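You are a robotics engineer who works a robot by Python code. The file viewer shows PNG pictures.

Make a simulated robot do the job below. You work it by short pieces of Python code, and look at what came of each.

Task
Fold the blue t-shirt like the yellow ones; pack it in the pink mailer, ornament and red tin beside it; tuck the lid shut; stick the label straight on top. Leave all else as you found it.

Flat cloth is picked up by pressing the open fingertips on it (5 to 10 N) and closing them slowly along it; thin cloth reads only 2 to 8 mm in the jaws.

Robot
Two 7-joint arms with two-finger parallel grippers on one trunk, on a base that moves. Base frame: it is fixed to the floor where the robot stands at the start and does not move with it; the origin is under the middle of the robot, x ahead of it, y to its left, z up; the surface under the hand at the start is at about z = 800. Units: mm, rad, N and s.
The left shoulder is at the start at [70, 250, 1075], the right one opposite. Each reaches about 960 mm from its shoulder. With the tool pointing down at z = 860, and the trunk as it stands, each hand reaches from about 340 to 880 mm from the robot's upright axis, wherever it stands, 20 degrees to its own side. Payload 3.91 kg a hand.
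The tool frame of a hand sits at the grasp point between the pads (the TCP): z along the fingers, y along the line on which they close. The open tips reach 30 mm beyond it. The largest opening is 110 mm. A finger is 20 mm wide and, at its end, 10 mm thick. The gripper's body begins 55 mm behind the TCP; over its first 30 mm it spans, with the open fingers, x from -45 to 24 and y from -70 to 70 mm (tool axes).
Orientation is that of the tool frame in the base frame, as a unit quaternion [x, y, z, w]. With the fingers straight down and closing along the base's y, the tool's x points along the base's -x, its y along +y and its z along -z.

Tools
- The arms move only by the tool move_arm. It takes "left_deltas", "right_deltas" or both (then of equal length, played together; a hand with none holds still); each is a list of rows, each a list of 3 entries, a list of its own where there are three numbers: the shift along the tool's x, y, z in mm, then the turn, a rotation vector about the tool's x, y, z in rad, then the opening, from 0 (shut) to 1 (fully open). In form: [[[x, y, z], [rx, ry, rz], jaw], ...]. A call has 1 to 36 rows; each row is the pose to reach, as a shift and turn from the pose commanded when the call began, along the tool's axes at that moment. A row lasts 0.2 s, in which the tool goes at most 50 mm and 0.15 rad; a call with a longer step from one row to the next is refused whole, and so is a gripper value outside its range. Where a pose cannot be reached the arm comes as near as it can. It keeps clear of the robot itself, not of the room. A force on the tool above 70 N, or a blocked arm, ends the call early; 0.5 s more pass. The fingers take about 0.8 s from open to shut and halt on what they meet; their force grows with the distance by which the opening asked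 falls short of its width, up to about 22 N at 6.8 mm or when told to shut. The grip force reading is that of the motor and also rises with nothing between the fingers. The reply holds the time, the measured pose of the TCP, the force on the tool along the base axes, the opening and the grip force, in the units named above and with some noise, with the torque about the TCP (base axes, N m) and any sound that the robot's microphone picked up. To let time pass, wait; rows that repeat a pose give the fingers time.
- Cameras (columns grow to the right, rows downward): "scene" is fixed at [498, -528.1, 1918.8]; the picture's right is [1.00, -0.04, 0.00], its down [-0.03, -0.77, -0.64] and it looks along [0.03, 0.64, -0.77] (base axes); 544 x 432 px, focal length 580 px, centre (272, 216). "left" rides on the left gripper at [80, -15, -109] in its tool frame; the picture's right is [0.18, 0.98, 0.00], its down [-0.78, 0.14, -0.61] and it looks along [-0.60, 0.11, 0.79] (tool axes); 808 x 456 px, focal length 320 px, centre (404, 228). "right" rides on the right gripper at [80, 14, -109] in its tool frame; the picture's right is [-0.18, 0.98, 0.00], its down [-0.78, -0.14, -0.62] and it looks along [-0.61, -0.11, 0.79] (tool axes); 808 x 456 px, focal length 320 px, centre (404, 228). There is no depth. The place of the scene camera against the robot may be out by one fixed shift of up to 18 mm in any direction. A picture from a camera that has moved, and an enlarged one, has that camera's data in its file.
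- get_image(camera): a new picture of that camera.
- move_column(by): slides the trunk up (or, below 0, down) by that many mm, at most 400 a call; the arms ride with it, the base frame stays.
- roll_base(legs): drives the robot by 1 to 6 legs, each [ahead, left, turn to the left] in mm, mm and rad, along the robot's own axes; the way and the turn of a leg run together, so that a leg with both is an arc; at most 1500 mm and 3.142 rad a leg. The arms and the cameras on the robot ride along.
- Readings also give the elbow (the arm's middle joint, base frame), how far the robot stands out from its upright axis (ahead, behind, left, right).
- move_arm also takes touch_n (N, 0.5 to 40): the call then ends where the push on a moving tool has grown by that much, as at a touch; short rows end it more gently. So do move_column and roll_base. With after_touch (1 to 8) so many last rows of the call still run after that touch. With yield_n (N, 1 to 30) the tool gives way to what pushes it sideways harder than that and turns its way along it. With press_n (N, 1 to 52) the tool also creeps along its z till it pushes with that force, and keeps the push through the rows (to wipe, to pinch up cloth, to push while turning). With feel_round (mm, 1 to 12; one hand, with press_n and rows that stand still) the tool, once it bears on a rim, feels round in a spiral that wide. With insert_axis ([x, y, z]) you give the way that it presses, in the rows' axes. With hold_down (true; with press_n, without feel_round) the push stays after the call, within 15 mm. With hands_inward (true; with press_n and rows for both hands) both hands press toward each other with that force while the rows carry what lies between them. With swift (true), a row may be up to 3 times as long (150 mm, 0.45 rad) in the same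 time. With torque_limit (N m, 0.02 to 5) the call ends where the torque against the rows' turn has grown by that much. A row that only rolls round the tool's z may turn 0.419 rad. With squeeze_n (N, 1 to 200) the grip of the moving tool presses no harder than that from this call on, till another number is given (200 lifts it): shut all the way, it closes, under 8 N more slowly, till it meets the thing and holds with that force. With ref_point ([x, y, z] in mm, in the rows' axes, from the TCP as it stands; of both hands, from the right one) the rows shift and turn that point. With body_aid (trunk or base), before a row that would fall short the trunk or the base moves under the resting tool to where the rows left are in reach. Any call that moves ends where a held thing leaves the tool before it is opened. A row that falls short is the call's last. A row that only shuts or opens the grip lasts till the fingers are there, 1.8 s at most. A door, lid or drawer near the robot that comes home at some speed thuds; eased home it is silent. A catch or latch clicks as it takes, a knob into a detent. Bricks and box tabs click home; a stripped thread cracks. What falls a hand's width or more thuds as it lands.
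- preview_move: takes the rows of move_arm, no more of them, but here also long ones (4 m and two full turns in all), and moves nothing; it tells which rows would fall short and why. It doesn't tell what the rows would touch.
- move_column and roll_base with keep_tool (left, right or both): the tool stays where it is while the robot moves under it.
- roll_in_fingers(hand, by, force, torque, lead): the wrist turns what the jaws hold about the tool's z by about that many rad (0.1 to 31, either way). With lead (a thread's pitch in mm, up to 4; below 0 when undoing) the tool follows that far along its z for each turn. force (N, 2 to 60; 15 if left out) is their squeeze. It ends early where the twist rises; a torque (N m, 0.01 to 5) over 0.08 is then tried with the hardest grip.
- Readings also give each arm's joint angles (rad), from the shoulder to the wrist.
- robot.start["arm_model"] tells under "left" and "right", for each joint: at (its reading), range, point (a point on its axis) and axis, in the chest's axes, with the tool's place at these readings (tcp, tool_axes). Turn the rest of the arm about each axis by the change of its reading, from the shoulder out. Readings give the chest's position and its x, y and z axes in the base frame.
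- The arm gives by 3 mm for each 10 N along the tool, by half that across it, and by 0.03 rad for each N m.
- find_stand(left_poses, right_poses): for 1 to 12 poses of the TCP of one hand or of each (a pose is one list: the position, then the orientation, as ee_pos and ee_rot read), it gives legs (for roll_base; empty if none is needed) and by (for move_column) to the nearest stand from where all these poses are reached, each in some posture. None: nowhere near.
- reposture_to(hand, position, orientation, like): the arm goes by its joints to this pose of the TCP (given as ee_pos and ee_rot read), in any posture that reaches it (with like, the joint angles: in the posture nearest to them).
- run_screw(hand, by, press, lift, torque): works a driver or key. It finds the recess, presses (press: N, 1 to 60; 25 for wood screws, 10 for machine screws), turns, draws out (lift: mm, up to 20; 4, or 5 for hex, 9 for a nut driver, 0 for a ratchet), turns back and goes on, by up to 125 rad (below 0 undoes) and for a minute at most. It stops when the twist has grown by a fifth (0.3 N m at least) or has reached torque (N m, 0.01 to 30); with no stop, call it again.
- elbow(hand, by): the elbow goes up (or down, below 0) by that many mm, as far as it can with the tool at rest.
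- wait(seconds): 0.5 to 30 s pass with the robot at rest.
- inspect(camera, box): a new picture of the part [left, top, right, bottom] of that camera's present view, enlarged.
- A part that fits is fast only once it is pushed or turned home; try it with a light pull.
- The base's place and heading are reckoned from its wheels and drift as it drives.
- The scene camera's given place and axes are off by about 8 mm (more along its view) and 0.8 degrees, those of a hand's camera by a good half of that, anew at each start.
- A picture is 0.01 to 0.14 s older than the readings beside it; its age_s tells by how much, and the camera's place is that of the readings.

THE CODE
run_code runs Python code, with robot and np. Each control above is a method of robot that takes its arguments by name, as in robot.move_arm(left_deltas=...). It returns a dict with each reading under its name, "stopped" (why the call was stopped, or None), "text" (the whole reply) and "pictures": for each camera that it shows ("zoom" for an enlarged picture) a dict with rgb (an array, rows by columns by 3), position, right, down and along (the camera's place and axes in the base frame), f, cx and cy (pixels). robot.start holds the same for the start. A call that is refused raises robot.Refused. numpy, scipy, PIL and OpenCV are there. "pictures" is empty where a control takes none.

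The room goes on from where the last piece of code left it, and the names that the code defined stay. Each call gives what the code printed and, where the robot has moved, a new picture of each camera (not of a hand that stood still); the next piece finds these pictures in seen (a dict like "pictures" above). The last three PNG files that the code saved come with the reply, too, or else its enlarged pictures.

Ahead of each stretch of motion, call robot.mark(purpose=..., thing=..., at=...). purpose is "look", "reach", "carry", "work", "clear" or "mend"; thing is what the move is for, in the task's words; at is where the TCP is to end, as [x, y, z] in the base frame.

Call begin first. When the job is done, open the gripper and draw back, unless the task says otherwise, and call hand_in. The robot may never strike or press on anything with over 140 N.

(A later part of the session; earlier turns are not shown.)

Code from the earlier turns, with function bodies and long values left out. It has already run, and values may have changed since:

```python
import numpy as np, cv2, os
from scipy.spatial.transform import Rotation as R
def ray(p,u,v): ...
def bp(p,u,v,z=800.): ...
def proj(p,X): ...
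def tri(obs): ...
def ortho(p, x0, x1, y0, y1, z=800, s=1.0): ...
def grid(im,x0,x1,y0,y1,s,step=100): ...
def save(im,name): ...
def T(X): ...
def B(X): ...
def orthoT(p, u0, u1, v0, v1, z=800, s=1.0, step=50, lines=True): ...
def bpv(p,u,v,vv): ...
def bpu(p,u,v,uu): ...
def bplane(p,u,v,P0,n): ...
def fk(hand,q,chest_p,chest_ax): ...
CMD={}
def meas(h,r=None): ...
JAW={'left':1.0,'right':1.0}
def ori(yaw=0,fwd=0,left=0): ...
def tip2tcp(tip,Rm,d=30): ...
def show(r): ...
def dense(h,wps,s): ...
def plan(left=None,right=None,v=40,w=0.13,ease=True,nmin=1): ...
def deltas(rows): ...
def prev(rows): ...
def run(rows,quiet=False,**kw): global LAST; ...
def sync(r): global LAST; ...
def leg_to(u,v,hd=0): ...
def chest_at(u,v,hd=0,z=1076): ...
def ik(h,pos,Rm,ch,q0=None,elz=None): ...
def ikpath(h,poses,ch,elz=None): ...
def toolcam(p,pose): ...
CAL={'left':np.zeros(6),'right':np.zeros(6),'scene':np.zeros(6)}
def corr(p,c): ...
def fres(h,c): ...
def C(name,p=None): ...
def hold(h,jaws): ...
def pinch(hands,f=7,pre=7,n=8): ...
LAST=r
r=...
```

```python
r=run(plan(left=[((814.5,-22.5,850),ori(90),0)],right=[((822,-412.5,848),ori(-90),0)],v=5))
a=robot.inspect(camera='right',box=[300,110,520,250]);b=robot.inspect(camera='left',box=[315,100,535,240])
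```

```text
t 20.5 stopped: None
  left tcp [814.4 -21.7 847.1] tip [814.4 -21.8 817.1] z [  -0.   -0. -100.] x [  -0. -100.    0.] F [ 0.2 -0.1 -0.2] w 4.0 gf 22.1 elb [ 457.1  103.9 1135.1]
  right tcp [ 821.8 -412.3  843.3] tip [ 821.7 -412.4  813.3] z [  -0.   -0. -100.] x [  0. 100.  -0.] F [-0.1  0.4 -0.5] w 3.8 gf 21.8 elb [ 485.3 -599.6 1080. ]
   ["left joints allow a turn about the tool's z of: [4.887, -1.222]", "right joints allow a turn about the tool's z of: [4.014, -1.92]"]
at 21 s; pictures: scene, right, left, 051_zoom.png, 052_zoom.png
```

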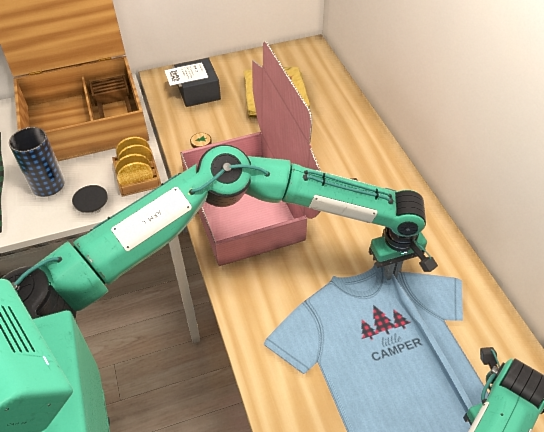

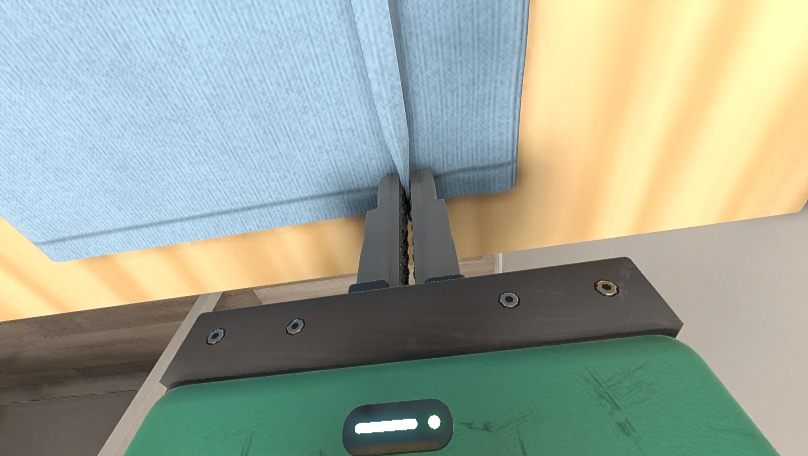

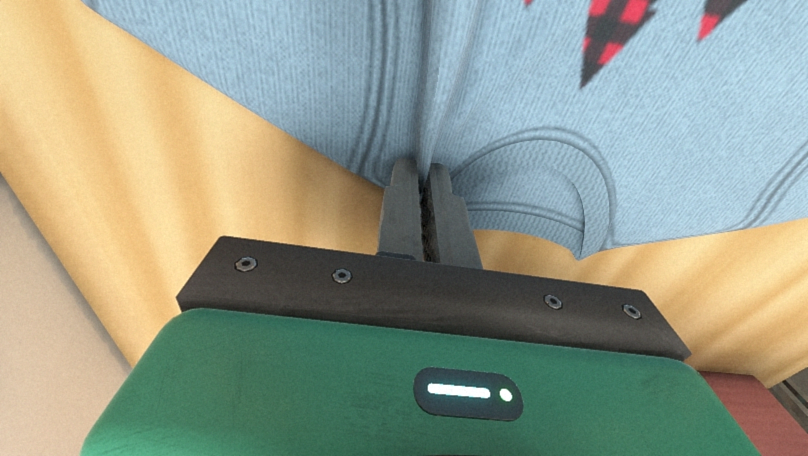

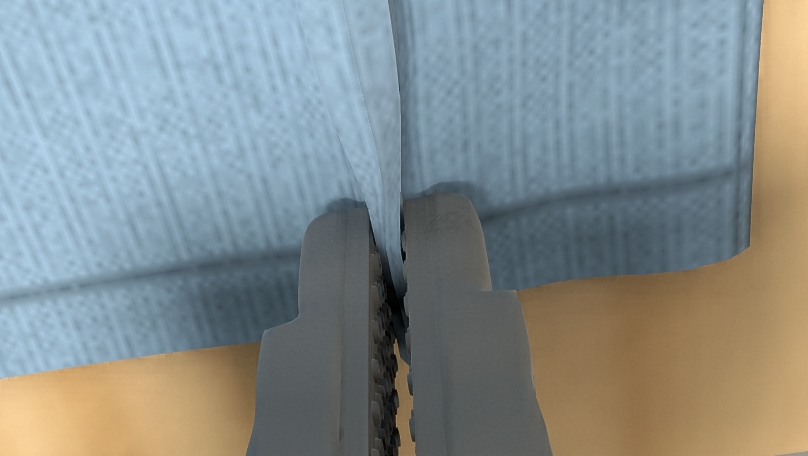

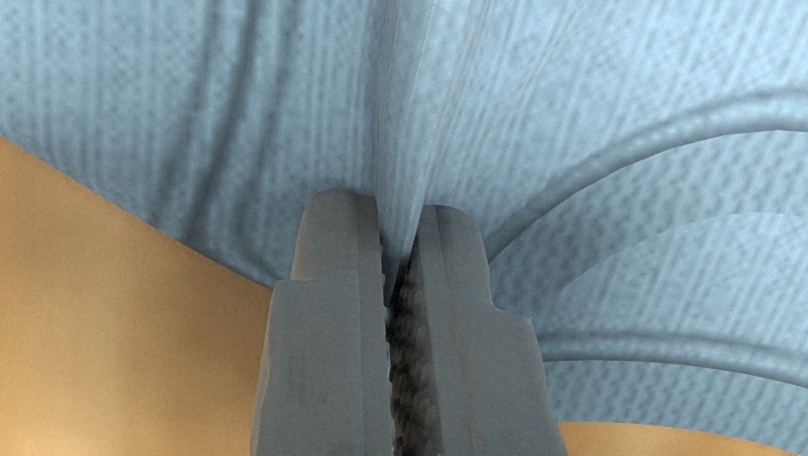

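```python
def resync(h):
    p,Rm=meas(h);Rc=CMD[h][1]
    CMD[h]=(p,Rc if R.from_matrix(Rm.T@Rc).magnitude()<0.015 else Rm)
resync('left');resync('right')
def W(u,v,z,Rm,j): return (tip2tcp([u,v,z],Rm),Rm,j)
L=[W(822,-35,900,ori(90,8),0),W(838,-37,1030,ori(90,22),0),W(845,-37,1155,ori(90,30),0)]
Rr=[W(828,-426.5,898,ori(-90,8),0),W(843,-429,1028,ori(-90,22),0),W(850,-429,1153,ori(-90,30),0)]
rows=plan(left=L,right=Rr,v=26)
if prev(rows):
    robot.mark(purpose='work',thing='blue t-shirt',at=B(L[-1][0]).tolist())
    r=run(rows)
```

```text
preview 15 rows: every row is in reach
t 24.6 stopped: None
  left tcp [ 829.8  -37.9 1179.6] tip [ 844.8  -37.7 1153.6] z [ 50.   0. -87.] x [  -0. -100.   -1.] F [ 0.4 -0.5 -0.4] w 4.0 gf 22.3 elb [ 385.   124.4 1288.1]
  right tcp [ 833.8 -428.6 1178.5] tip [ 848.8 -428.6 1152.5] z [ 50.  -0. -87.] x [ -0. 100.  -0.] F [ 0.   0.5 -0.6] w 3.5 gf 21.9 elb [ 436.4 -646.7 1241. ]
   ["left joints allow a turn about the tool's z of: [5.061, -1.047]", "right joints allow a turn about the tool's z of: [3.84, -1.92]"]
at 25 s; pictures: scene, right, left
```

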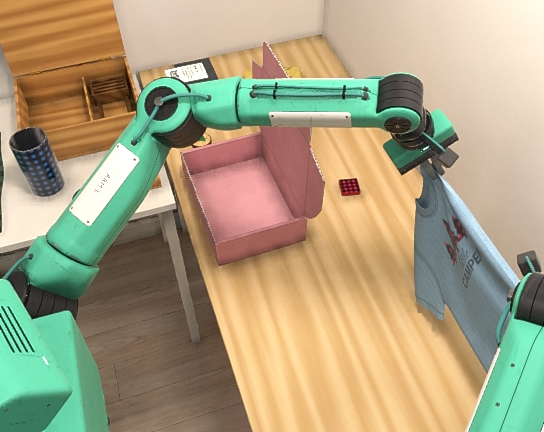

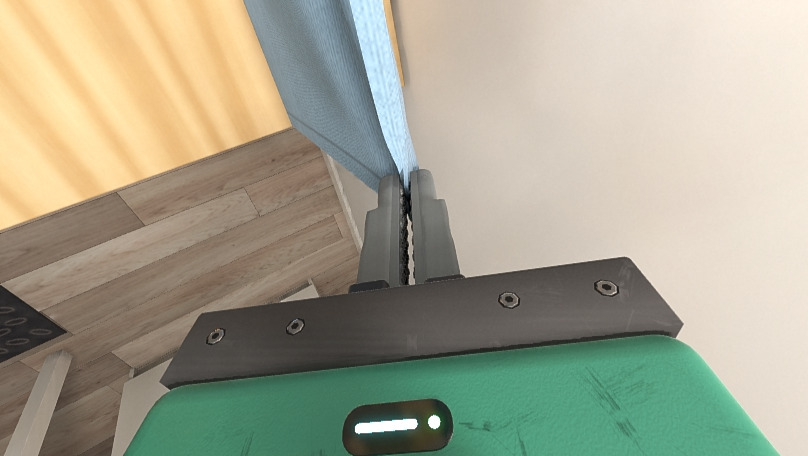

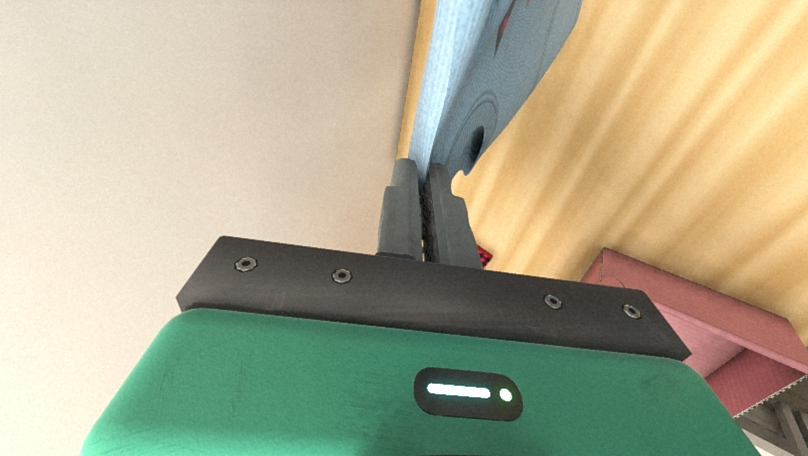

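```python
pts=[(760,1075,30),(660,978,30),(560,882,28),(512,836,26),(485,820,25)]
L=[W(u,-37,z,ori(90,f),0) for u,z,f in pts]
Rr=[W(u+5,-429,z-2,ori(-90,f),0) for u,z,f in pts]
rows=plan(left=L,right=Rr,v=22)
if prev(rows):
    robot.mark(purpose='work',thing='blue t-shirt',at=B(L[-1][0]).tolist())
    r=run(rows)
    save(orthoT(seen['scene'],400,950,-500,150,805,1.3),'o1.png')
```

```text
preview 25 rows: every row is in reach
t 31.0 stopped: None
  left tcp [471.9 -36.6 846.2] tip [484.5 -36.5 819. ] z [ 42.   0. -91.] x [   0. -100.   -1.] F [ 0.1 -0.6  0.3] w 4.0 gf 22.3 elb [ 279.6  312.8 1095. ]
  right tcp [ 477.1 -429.1  843.7] tip [ 489.9 -429.   816.6] z [ 43.   0. -90.] x [ -0. 100.   0.] F [ 0.   0.7 -0.1] w 3.5 gf 22.3 elb [ 400.9 -786.4 1119. ]
   ["left joints allow a turn about the tool's z of: [6.283, 0.0]", "right joints allow a turn about the tool's z of: [3.316, -3.491]"]
at 31 s; pictures: scene, right, left, o1.png
```

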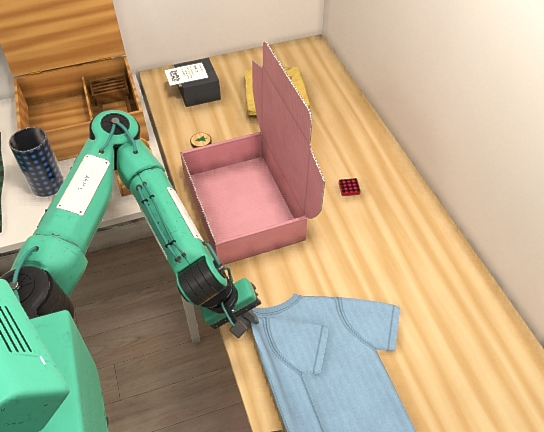

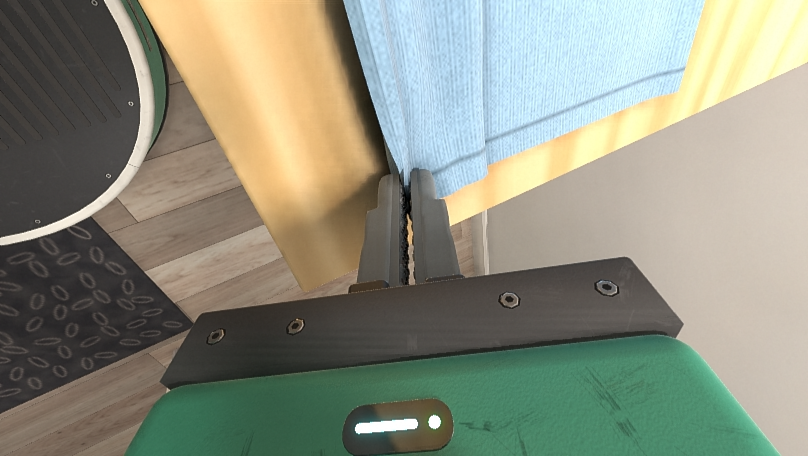

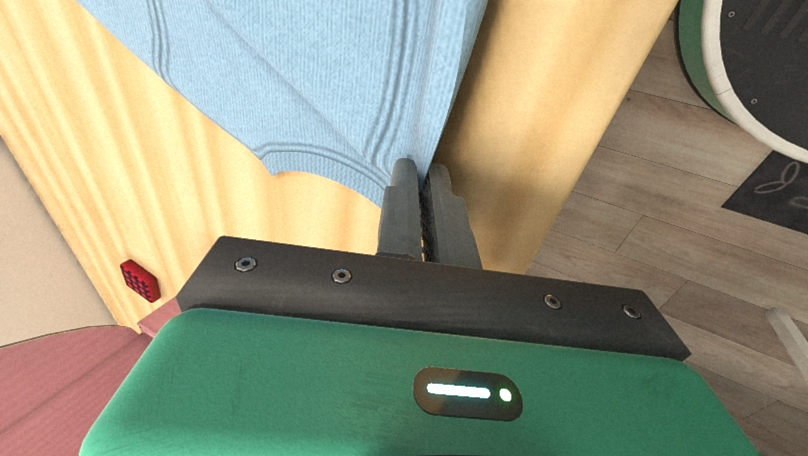

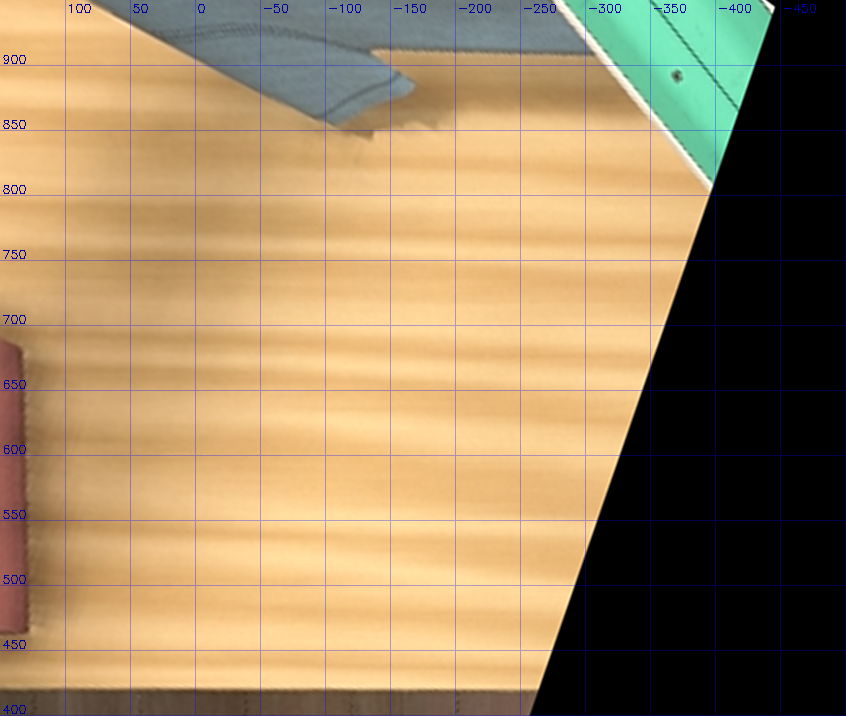

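```python
def pic(name): return corr(robot.get_image(camera=name)['pictures'][name],CAL[name])
def zoom(name,box): return corr(robot.inspect(camera=name,box=box)['pictures']['zoom'],CAL[name])
zs=zoom('scene',[230,265,440,432])
save(orthoT(zs,420,880,-400,60,805,2,step=20),'o1.png')
a=orthoT(C('left'),420,880,-200,100,805,2,step=20);b=orthoT(C('right'),420,880,-500,-250,805,2,step=20)
save(np.hstack([a,b]),'o2.png')
```

```text
at 31 s; pictures: o1.png, o2.png
```

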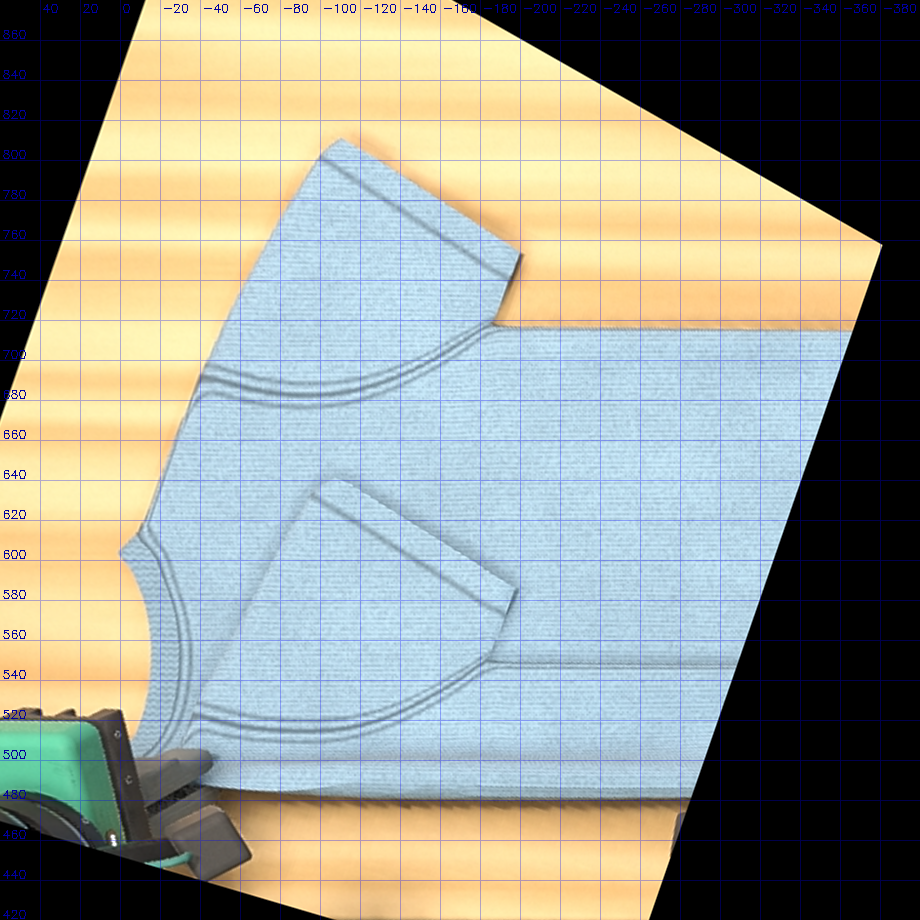

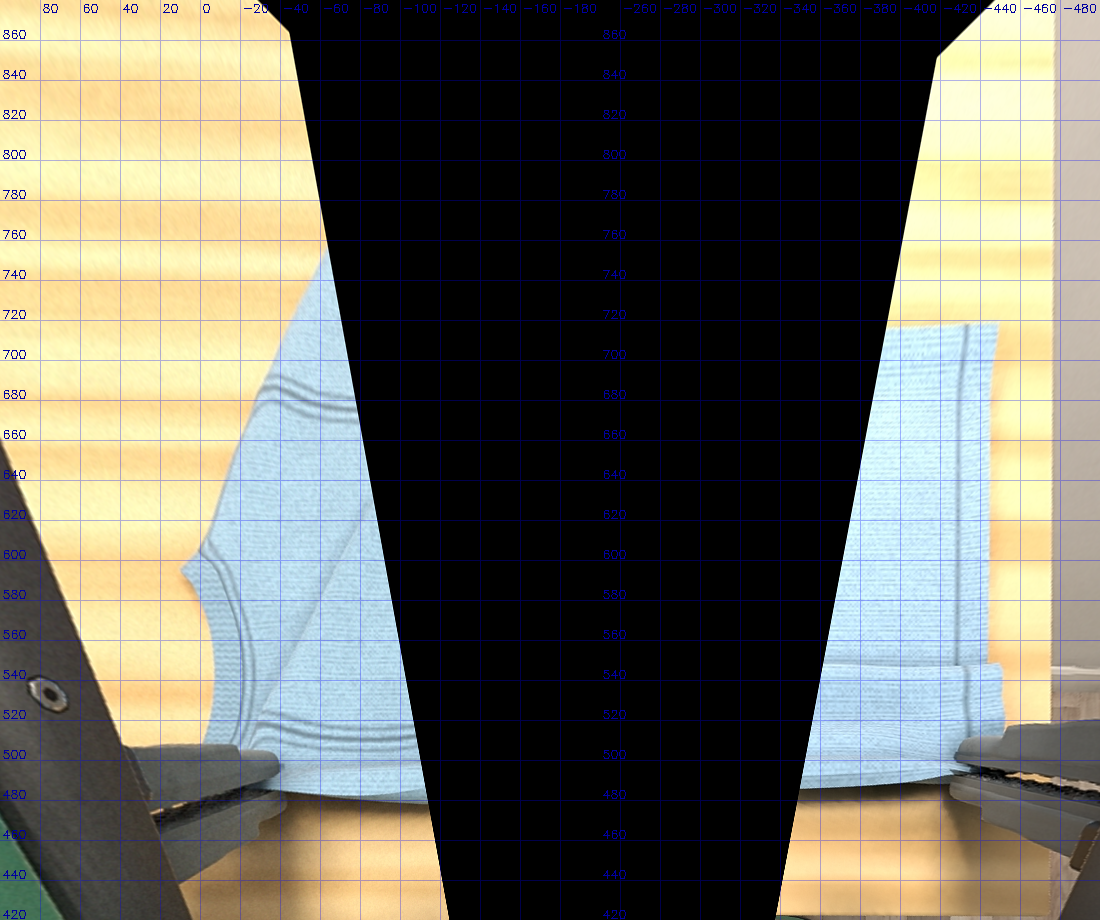

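```python
robot.mark(purpose='clear',thing='blue t-shirt',at=B([455,-37,885]).tolist())
r=run({h:hold(h,[0.22]) for h in ('left','right')},quiet=True)
L=[W(468,-37,856,ori(90,25),0.26),W(560,-62,900,ori(90,15),0.36),W(740,-102,880,ori(90,3),0.36),W(792,-110,845,ori(90),0.36)]
Rr=[W(473,-429,854,ori(-90,25),0.26),W(545,-428,890,ori(-90,15),0.36),W(672,-426,872,ori(-90,3),0.36),W(709,-425,843,ori(-90),0.36)]
rows=plan(left=L,right=Rr,v=36)
if prev(rows):
    robot.mark(purpose='reach',thing='blue t-shirt',at=B(L[-1][0]).tolist())
    r=run(rows)
    a=orthoT(pic('left'),440,880,-220,40,806,2,step=20);b=orthoT(pic('right'),440,880,-500,-300,806,2,step=20)
    save(np.hstack([a,b]),'o2.png')
    save(orthoT(zoom('scene',[230,265,440,432]),420,880,-400,60,805,2,step=20),'o1.png')
```

```text
preview 14 rows: every row is in reach
t 34.9 stopped: None
  left tcp [ 791.3 -110.3  873.9] tip [ 791.1 -110.2  843.9] z [  -1.    0. -100.] x [  -0. -100.   -0.] F [0.1 0.3 0.1] w 40.0 gf 0.0 elb [ 465.2   93.3 1103.9]
  right tcp [ 708.7 -425.5  872.2] tip [ 708.7 -425.4  842.2] z [   0.    0. -100.] x [  0. 100.   0.] F [ 0.1 -0.   0. ] w 39.5 gf 0.0 elb [ 450.3 -705.  1117. ]
   ["left joints allow a turn about the tool's z of: [5.061, -0.873]", "right joints allow a turn about the tool's z of: [3.665, -2.269]"]
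at 35 s; pictures: scene, right, left, o2.png, o1.png
```

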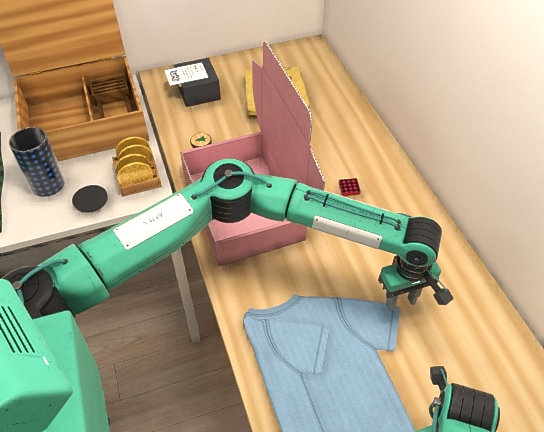

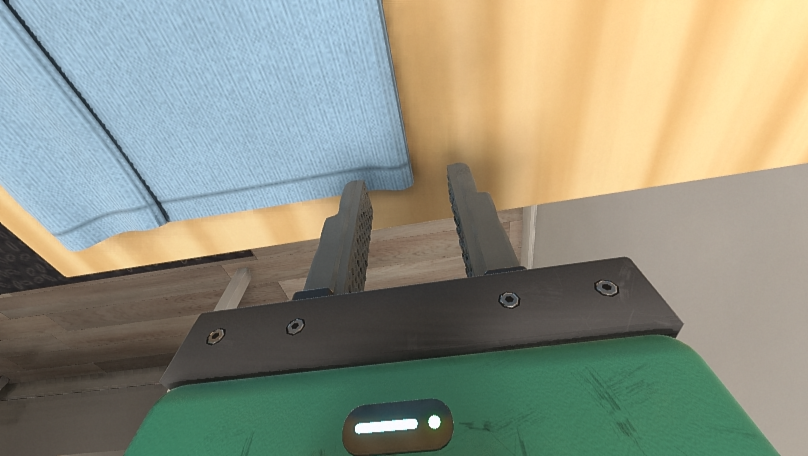

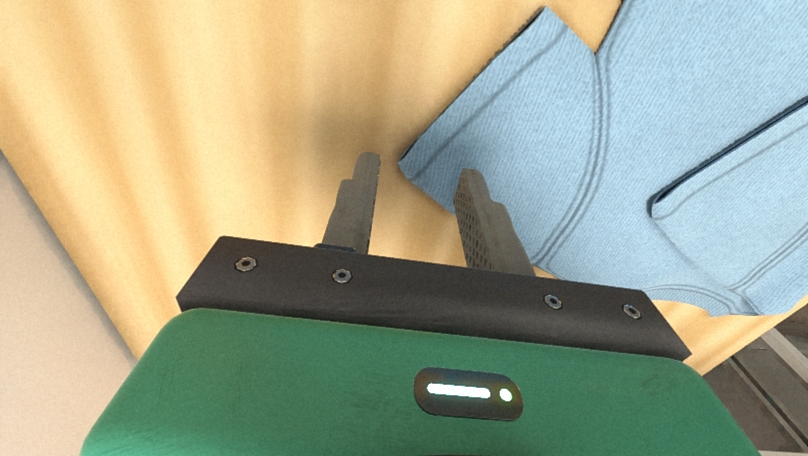

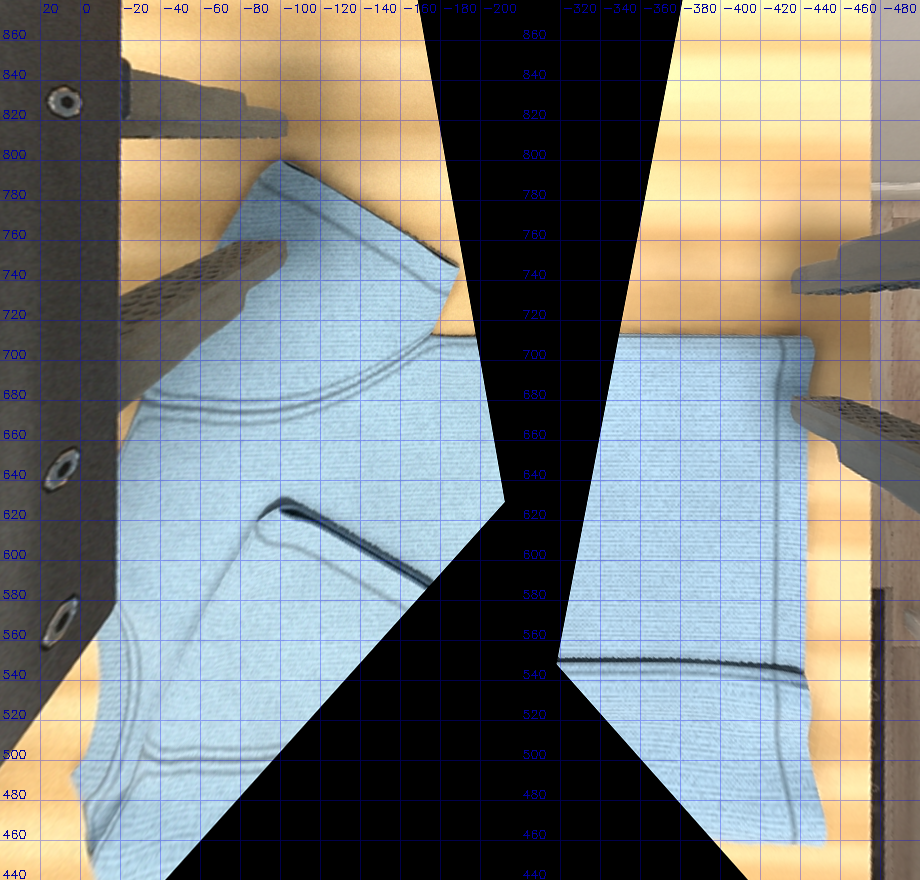

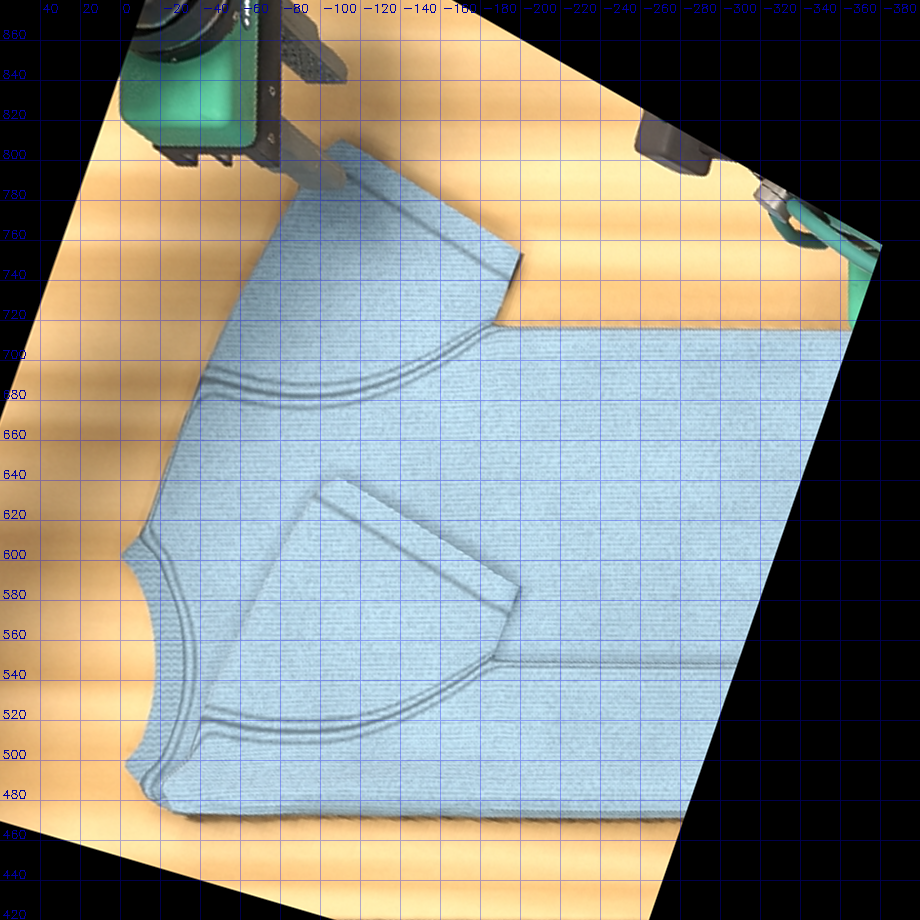

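```python
r=run(plan(left=[W(792,-106,810,ori(90),0.36)],right=[W(705,-423,808,ori(-90),0.36)],v=22),quiet=True)
def pinch2(spec,f=7,pre=4,widths=(33,26,19,12,5,0)):
    """spec: hand -> table direction of the finger that stays still (or zeros)"""
    rows={}
    for h,d in spec.items():
        p,Rm=CMD[h];p=T(p);w0=JAW[h]*110
        rows[h]=[(p,Rm,JAW[h])]*pre+[(p+np.array(d,float)*(w0-max(w,4))/2,Rm,w/110) for w in widths]
    return run(rows,press_n=f)
robot.mark(purpose='work',thing='blue t-shirt',at=B([774,-106,836]).tolist())
r=pinch2({'left':(-1,0,0),'right':(-1,0,0)})
a=robot.inspect(camera='right',box=[300,110,520,250]);b=robot.inspect(camera='left',box=[315,100,535,240])
```

```text
resync left 4.5 0.007
  resync right 4.9 0.007
t 43.1 stopped: None
  left tcp [ 775.2 -106.9  835.7] tip [ 775.4 -106.9  805.7] z [   1.   -0. -100.] x [  -0. -100.    0.] F [ 2.1 -0.1  6.8] w 2.5 gf 21.6 elb [ 459.9  109.4 1088.1]
  right tcp [ 688.1 -423.5  833.2] tip [ 688.3 -423.4  803.2] z [   1.    0. -100.] x [  0. 100.   0.] F [2.  0.2 6.8] w 4.2 gf 4.2 elb [ 448.9 -713.9 1098.9]
   ["left joints allow a turn about the tool's z of: [5.061, -0.698]", "right joints allow a turn about the tool's z of: [3.665, -2.269]"]
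at 43 s; pictures: scene, right, left, 070_zoom.png, 071_zoom.png
```

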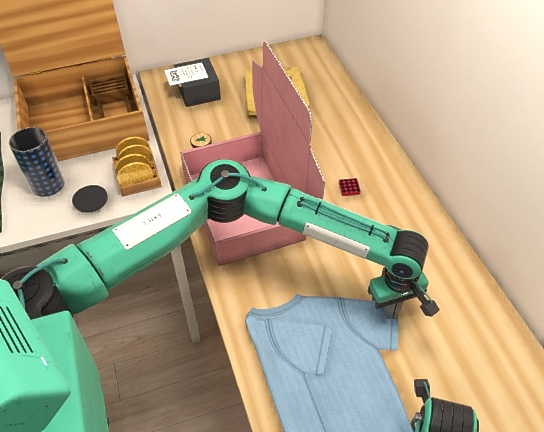

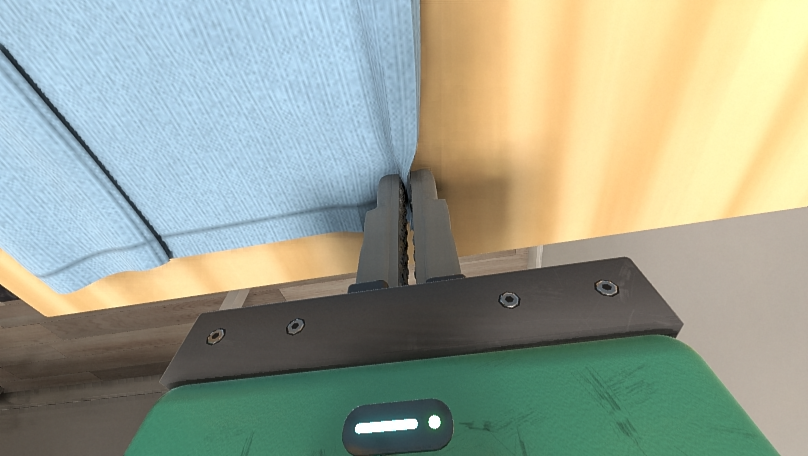

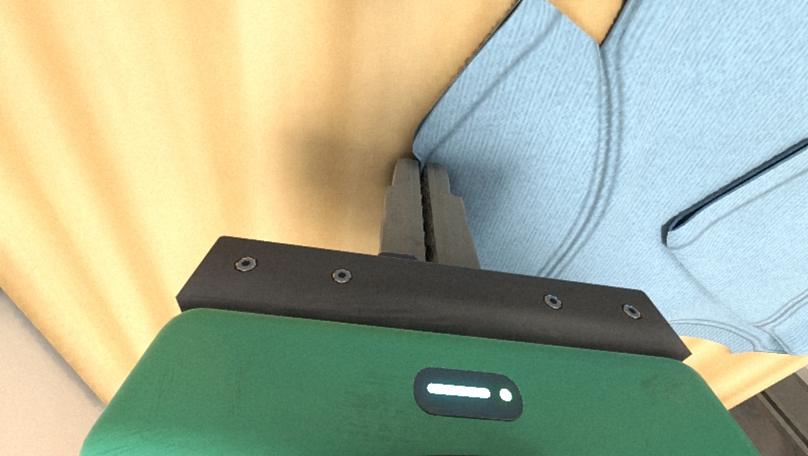

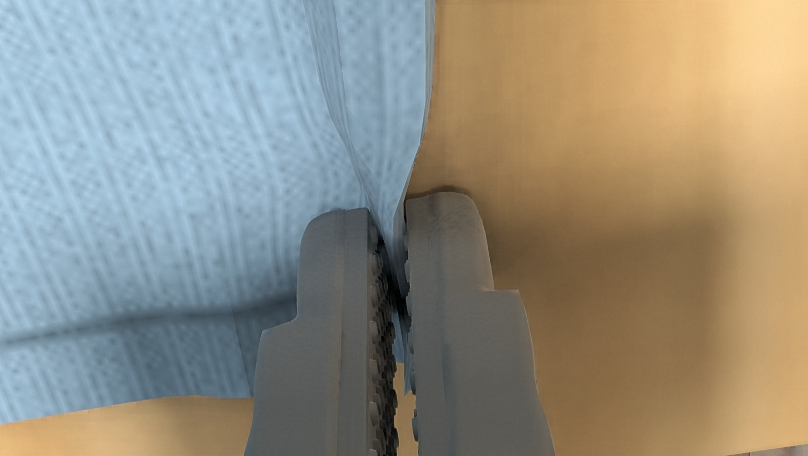

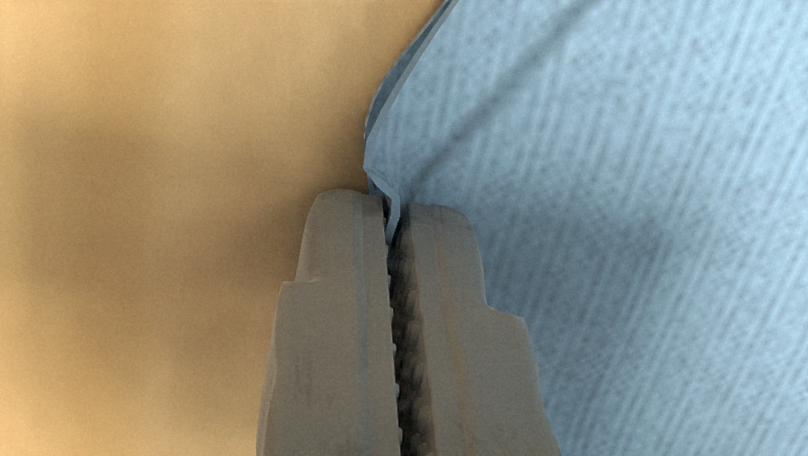

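```python
zs=zoom('scene',[230,265,440,432])
save(orthoT(zs,420,880,-400,60,805,2,step=20),'o1.png')
a=orthoT(pic('left'),440,880,-220,40,806,2,step=20);b=orthoT(pic('right'),440,880,-500,-300,806,2,step=20)
save(np.hstack([a,b]),'o2.png')
```

```text
at 43 s; pictures: o1.png, o2.png
```

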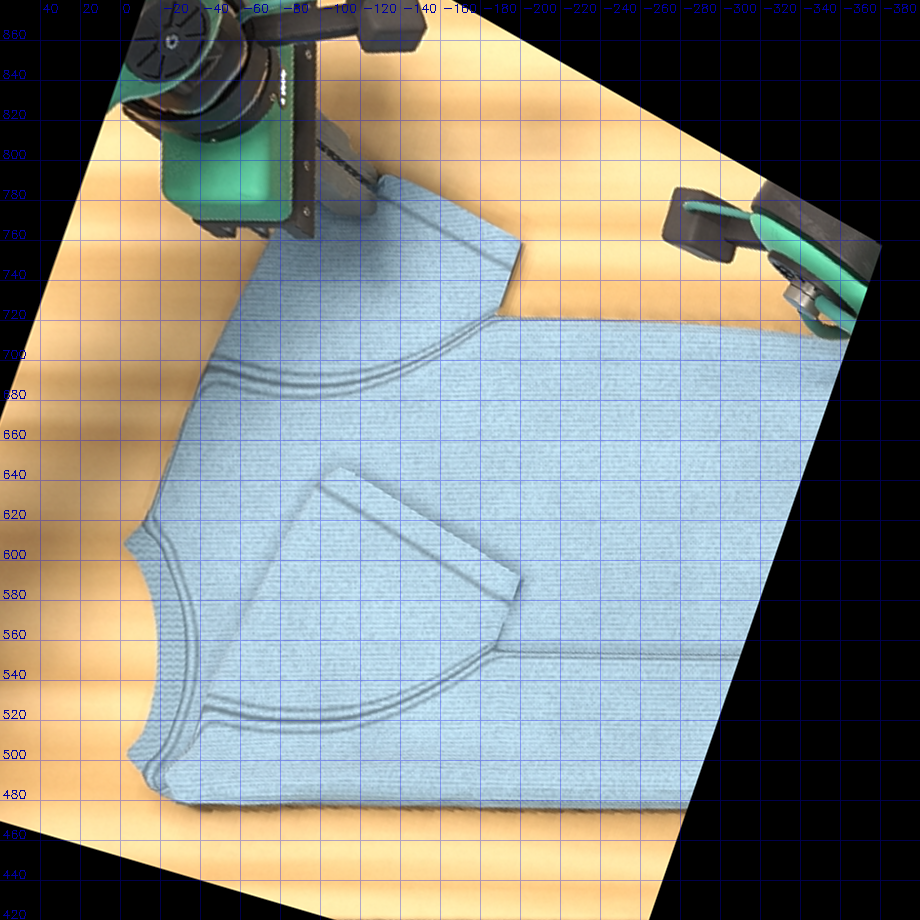

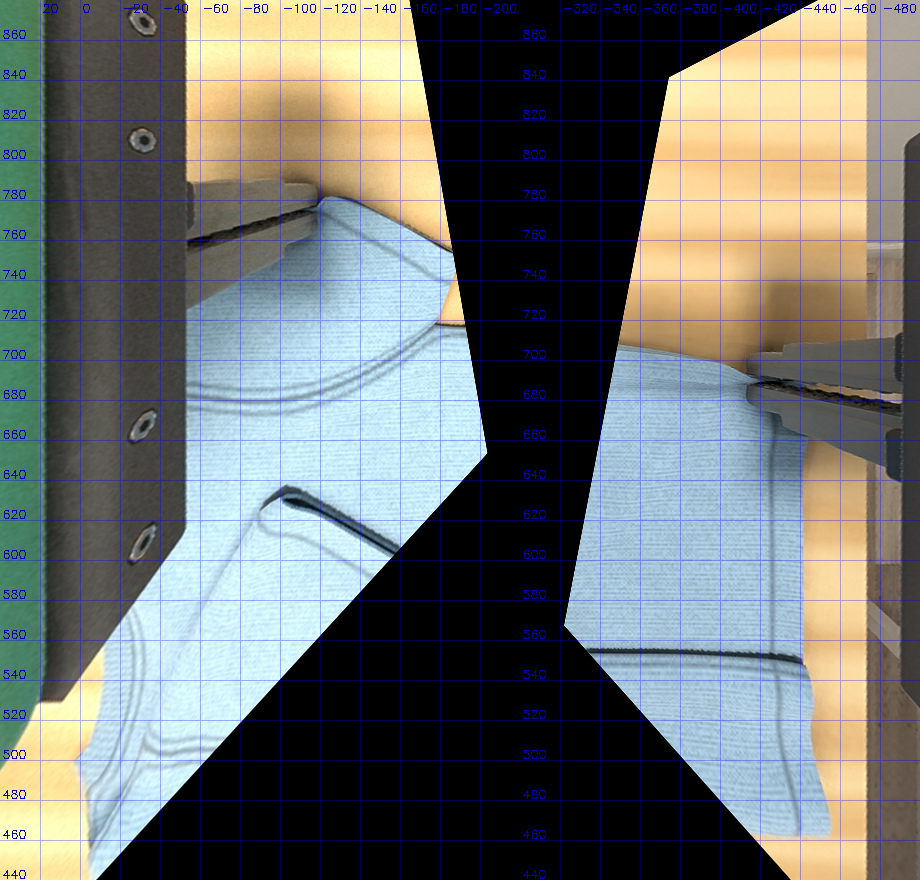

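```python
def unpress(h,d=3.5):
    p,Rm=CMD[h];CMD[h]=(p+d*Rm[:,2],Rm)
unpress('left');unpress('right')
L=[W(774,-107,815,ori(90),0)];Rr=[W(688,-423,812,ori(-90),0)]
for a in (30,60,90,120,150,180):
    t=np.radians(a);k=a/180
    L.append(W(652+122*np.cos(t),-107,808+20*k+100*np.sin(t),ori(90,32*k),0))
    Rr.append(W(651+36*np.cos(t),-424,806+16*k+32*np.sin(t),ori(-90,32*k),0))
rows=plan(left=L,right=Rr,v=20)
if prev(rows):
    robot.mark(purpose='work',thing='blue t-shirt',at=B(L[-1][0]).tolist())
    r=run(rows)
    save(orthoT(zoom('scene',[230,265,440,432]),420,780,-400,60,810,2,step=20),'o1.png')
    a=orthoT(pic('left'),440,780,-220,40,812,2,step=20);b=orthoT(pic('right'),440,780,-500,-300,810,2,step=20)
    save(np.hstack([a,b]),'o2.png')
```

```text
preview 21 rows: every row is in reach
t 47.8 stopped: None
  left tcp [ 513.2 -105.7  853.3] tip [ 529.  -105.7  827.8] z [ 53.   0. -85.] x [   0. -100.   -0.] F [ 0.4 -0.   0. ] w 2.5 gf 22.5 elb [ 344.2  260.  1001.1]
  right tcp [ 598.  -423.9  846.8] tip [ 614.  -424.   821.4] z [ 53.  -0. -85.] x [ -0. 100.  -0.] F [-0.2  0.2 -0.2] w 3.8 gf 3.3 elb [ 410.7 -774.7 1112.9]
   ["left joints allow a turn about the tool's z of: [6.283, -0.524]", "right joints allow a turn about the tool's z of: [3.84, -3.316]"]
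at 48 s; pictures: scene, right, left, o1.png, o2.png
```

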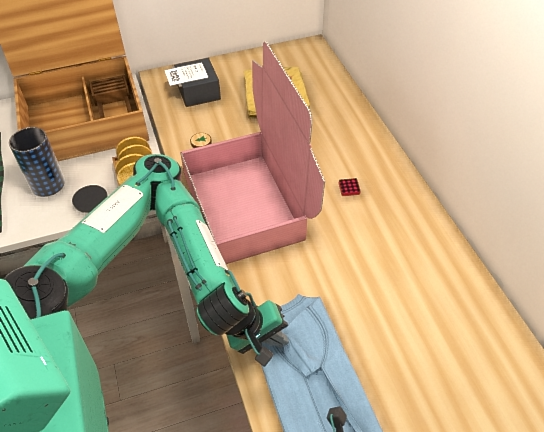

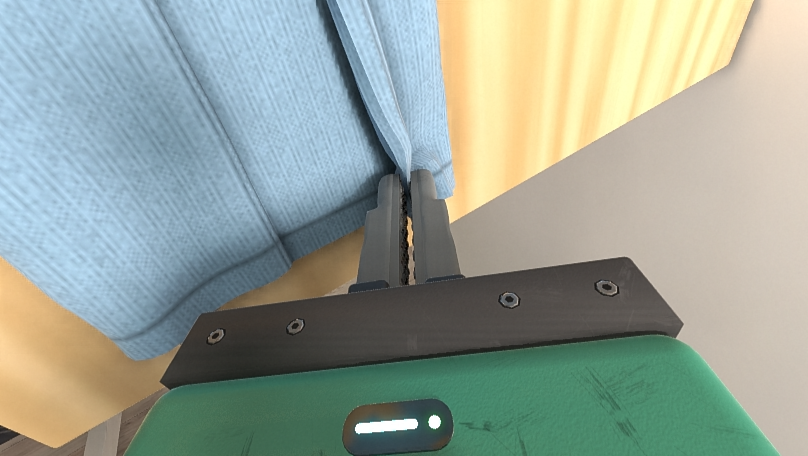

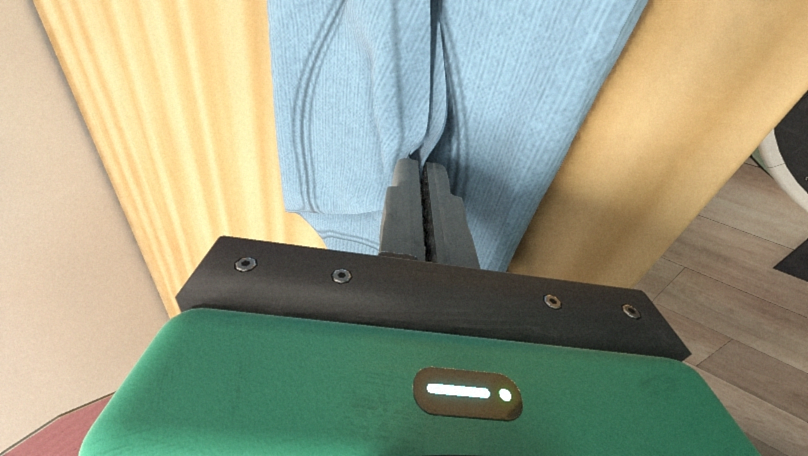

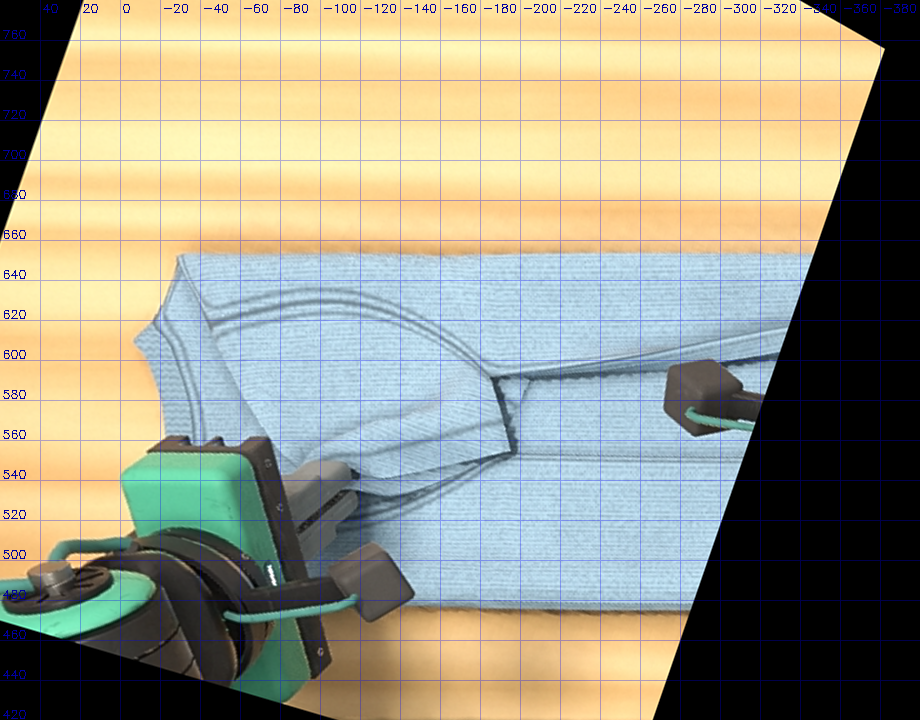

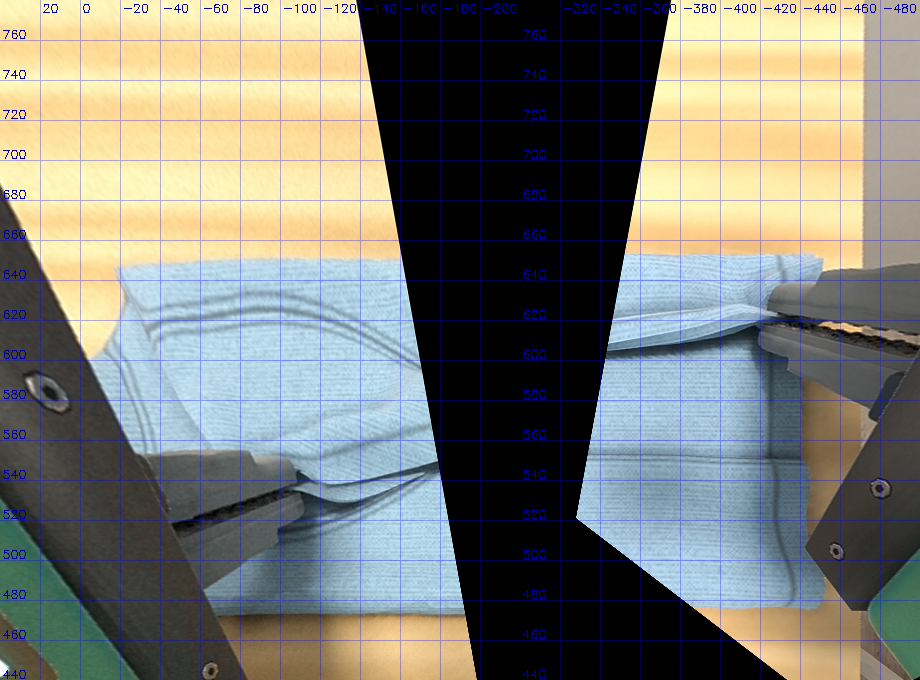

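```python
def prevw(left=None,right=None):
    rows={k:x for k,x in (('left',left),('right',right)) if x}
    r=robot.preview_move(**deltas(rows));return r['text']
for (ul,ur,fl,fr) in [(495,630,0,0),(492,634,0,0),(494,632,10,0),(494,632,15,-5),(494,632,20,-5)]:
    L=[W(505,-107,870,ori(90,30),0.3),W(490,-250,900,ori(30,15),0.4),W(ul,-425,850,ori(0,fl,5),0.4),W(ul,-425,806,ori(0,fl,5),0.4),W(ul,-330,930,ori(0,fl,0),0),W(ul,-225,960,ori(0,fl,-5),0),W(ul,-100,920,ori(0,fl,-12),0),W(ul,-40,835,ori(0,fl,-18),0)]
    Rr=[W(590,-424,865,ori(-90,30),0.3),W(630,-424,890,ori(-150,5),0.4),W(ur,-425,850,ori(-180,fr,5),0.4),W(ur,-425,806,ori(-180,fr,5),0.4),W(ur,-330,930,ori(-180,fr,0),0),W(ur,-225,960,ori(-180,fr,-5),0),W(ur,-100,920,ori(-180,fr,-12),0),W(ur,-40,835,ori(-180,fr,-18),0)]
    try: print((ul,ur,fl,fr),prevw(L,Rr))
    except Exception as e: print('ref',e)
```

```text
(495, 630, 0, 0) right hand would fall short: row 8 (row 8: joint 2 at its end (1 is at the shoulder); short by 83.0 mm and 0.087 rad; no clear posture reaches the last pose from here; it does with the base 71.0 mm ahead and 71.0 to the left; it does with the tool turned by [0.506, 0.157, 0.0] rad about the base axes; with body_aid the robot looks for a place from which the rows are in reach)
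(492, 634, 0, 0) right hand would fall short: row 8 (row 8: joint 2 at its end (1 is at the shoulder); short by 86.0 mm and 0.087 rad; no clear posture reaches the last pose from here; it does with the base 71.0 mm ahead and 71.0 to the left; it does with the tool turned by [0.506, 0.157, 0.0] rad about the base axes; with body_aid the robot looks for a place from which the rows are in reach)
(494, 632, 10, 0) right hand would fall short: row 8 (row 8: joint 2 at its end (1 is at the shoulder); short by 85.0 mm and 0.087 rad; no clear posture reaches the last pose from here; it does with the base 71.0 mm ahead and 71.0 to the left; it does with the tool turned by [0.506, 0.157, 0.0] rad about the base axes; with body_aid the robot looks for a place from which the rows are in reach)
(494, 632, 15, -5) right hand would fall short: row 8 (row 8: joint 2 at its end (1 is at the shoulder); short by 100.0 mm and 0.105 rad; no clear posture reaches the last pose from here; it does with the base 71.0 mm ahead and 71.0 to the left; it does with the tool turned by [0.454, -0.244, 0.087] rad about the base axes; with body_aid the robot looks for a place from which the rows are in reach)
(494, 632, 20, -5) right hand would fall short: row 8 (row 8: joint 2 at its end (1 is at the shoulder); short by 100.0 mm and 0.105 rad; no clear posture reaches the last pose from here; it does with the base 71.0 mm ahead and 71.0 to the left; it does with the tool turned by [0.454, -0.244, 0.087] rad about the base axes; with body_aid the robot looks for a place from which the rows are in reach)
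at 48 s; pictures: scene
```

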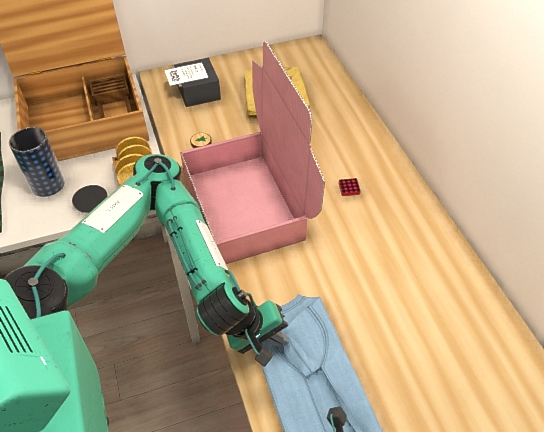

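```python
robot.mark(purpose='work',thing='blue t-shirt',at=B([505,-107,852]).tolist())
rows={'left':[W(525,-107,828,ori(90,32),0),W(521,-107,827,ori(90,32),0),W(521,-107,827,ori(90,32),0.2)],
      'right':[W(610,-424,822,ori(-90,32),0),W(605,-424,821,ori(-90,32),0),W(605,-424,821,ori(-90,32),0.2)]}
r=run(rows,quiet=True)
L=[W(498,-107,862,ori(90,30),0.24),W(485,-200,905,ori(55,18),0.36),W(490,-350,895,ori(12,6,3),0.40),W(494,-425,858,ori(0,3,5),0.40)]
Rr=[W(583,-424,855,ori(-90,30),0.24),W(610,-424,885,ori(-125,12),0.36),W(634,-426,880,ori(-170,0,3),0.40),W(633,-425,856,ori(-180,0,5),0.40)]
rows=plan(left=L,right=Rr,v=38)
if prev(rows):
    robot.mark(purpose='reach',thing='blue t-shirt',at=B(L[-1][0]).tolist())
    r=run(rows)
    save(orthoT(zoom('scene',[230,265,440,432]),420,780,-400,60,810,2,step=20),'o1.png')
```

```text
preview 18 rows: every row is in reach
t 54.0 stopped: None
  left tcp [ 491.2 -427.1  887.4] tip [ 492.6 -424.3  857.6] z [  5.   9. -99.] x [-100.    0.   -5.] F [-0.   0.3 -0.1] w 44.2 gf 0.0 elb [ 486.   -74.7 1056. ]
  right tcp [ 632.3 -428.3  885.1] tip [ 632.2 -425.7  855.2] z [  -0.    9. -100.] x [100.   1.  -0.] F [ 0.3  0.2 -0.2] w 42.8 gf 0.1 elb [ 420.7 -759.  1112.1]
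   ["left joints allow a turn about the tool's z of: [4.538, -1.396]", "right joints allow a turn about the tool's z of: [1.92, -4.014]"]
at 54 s; pictures: scene, right, left, o1.png
```

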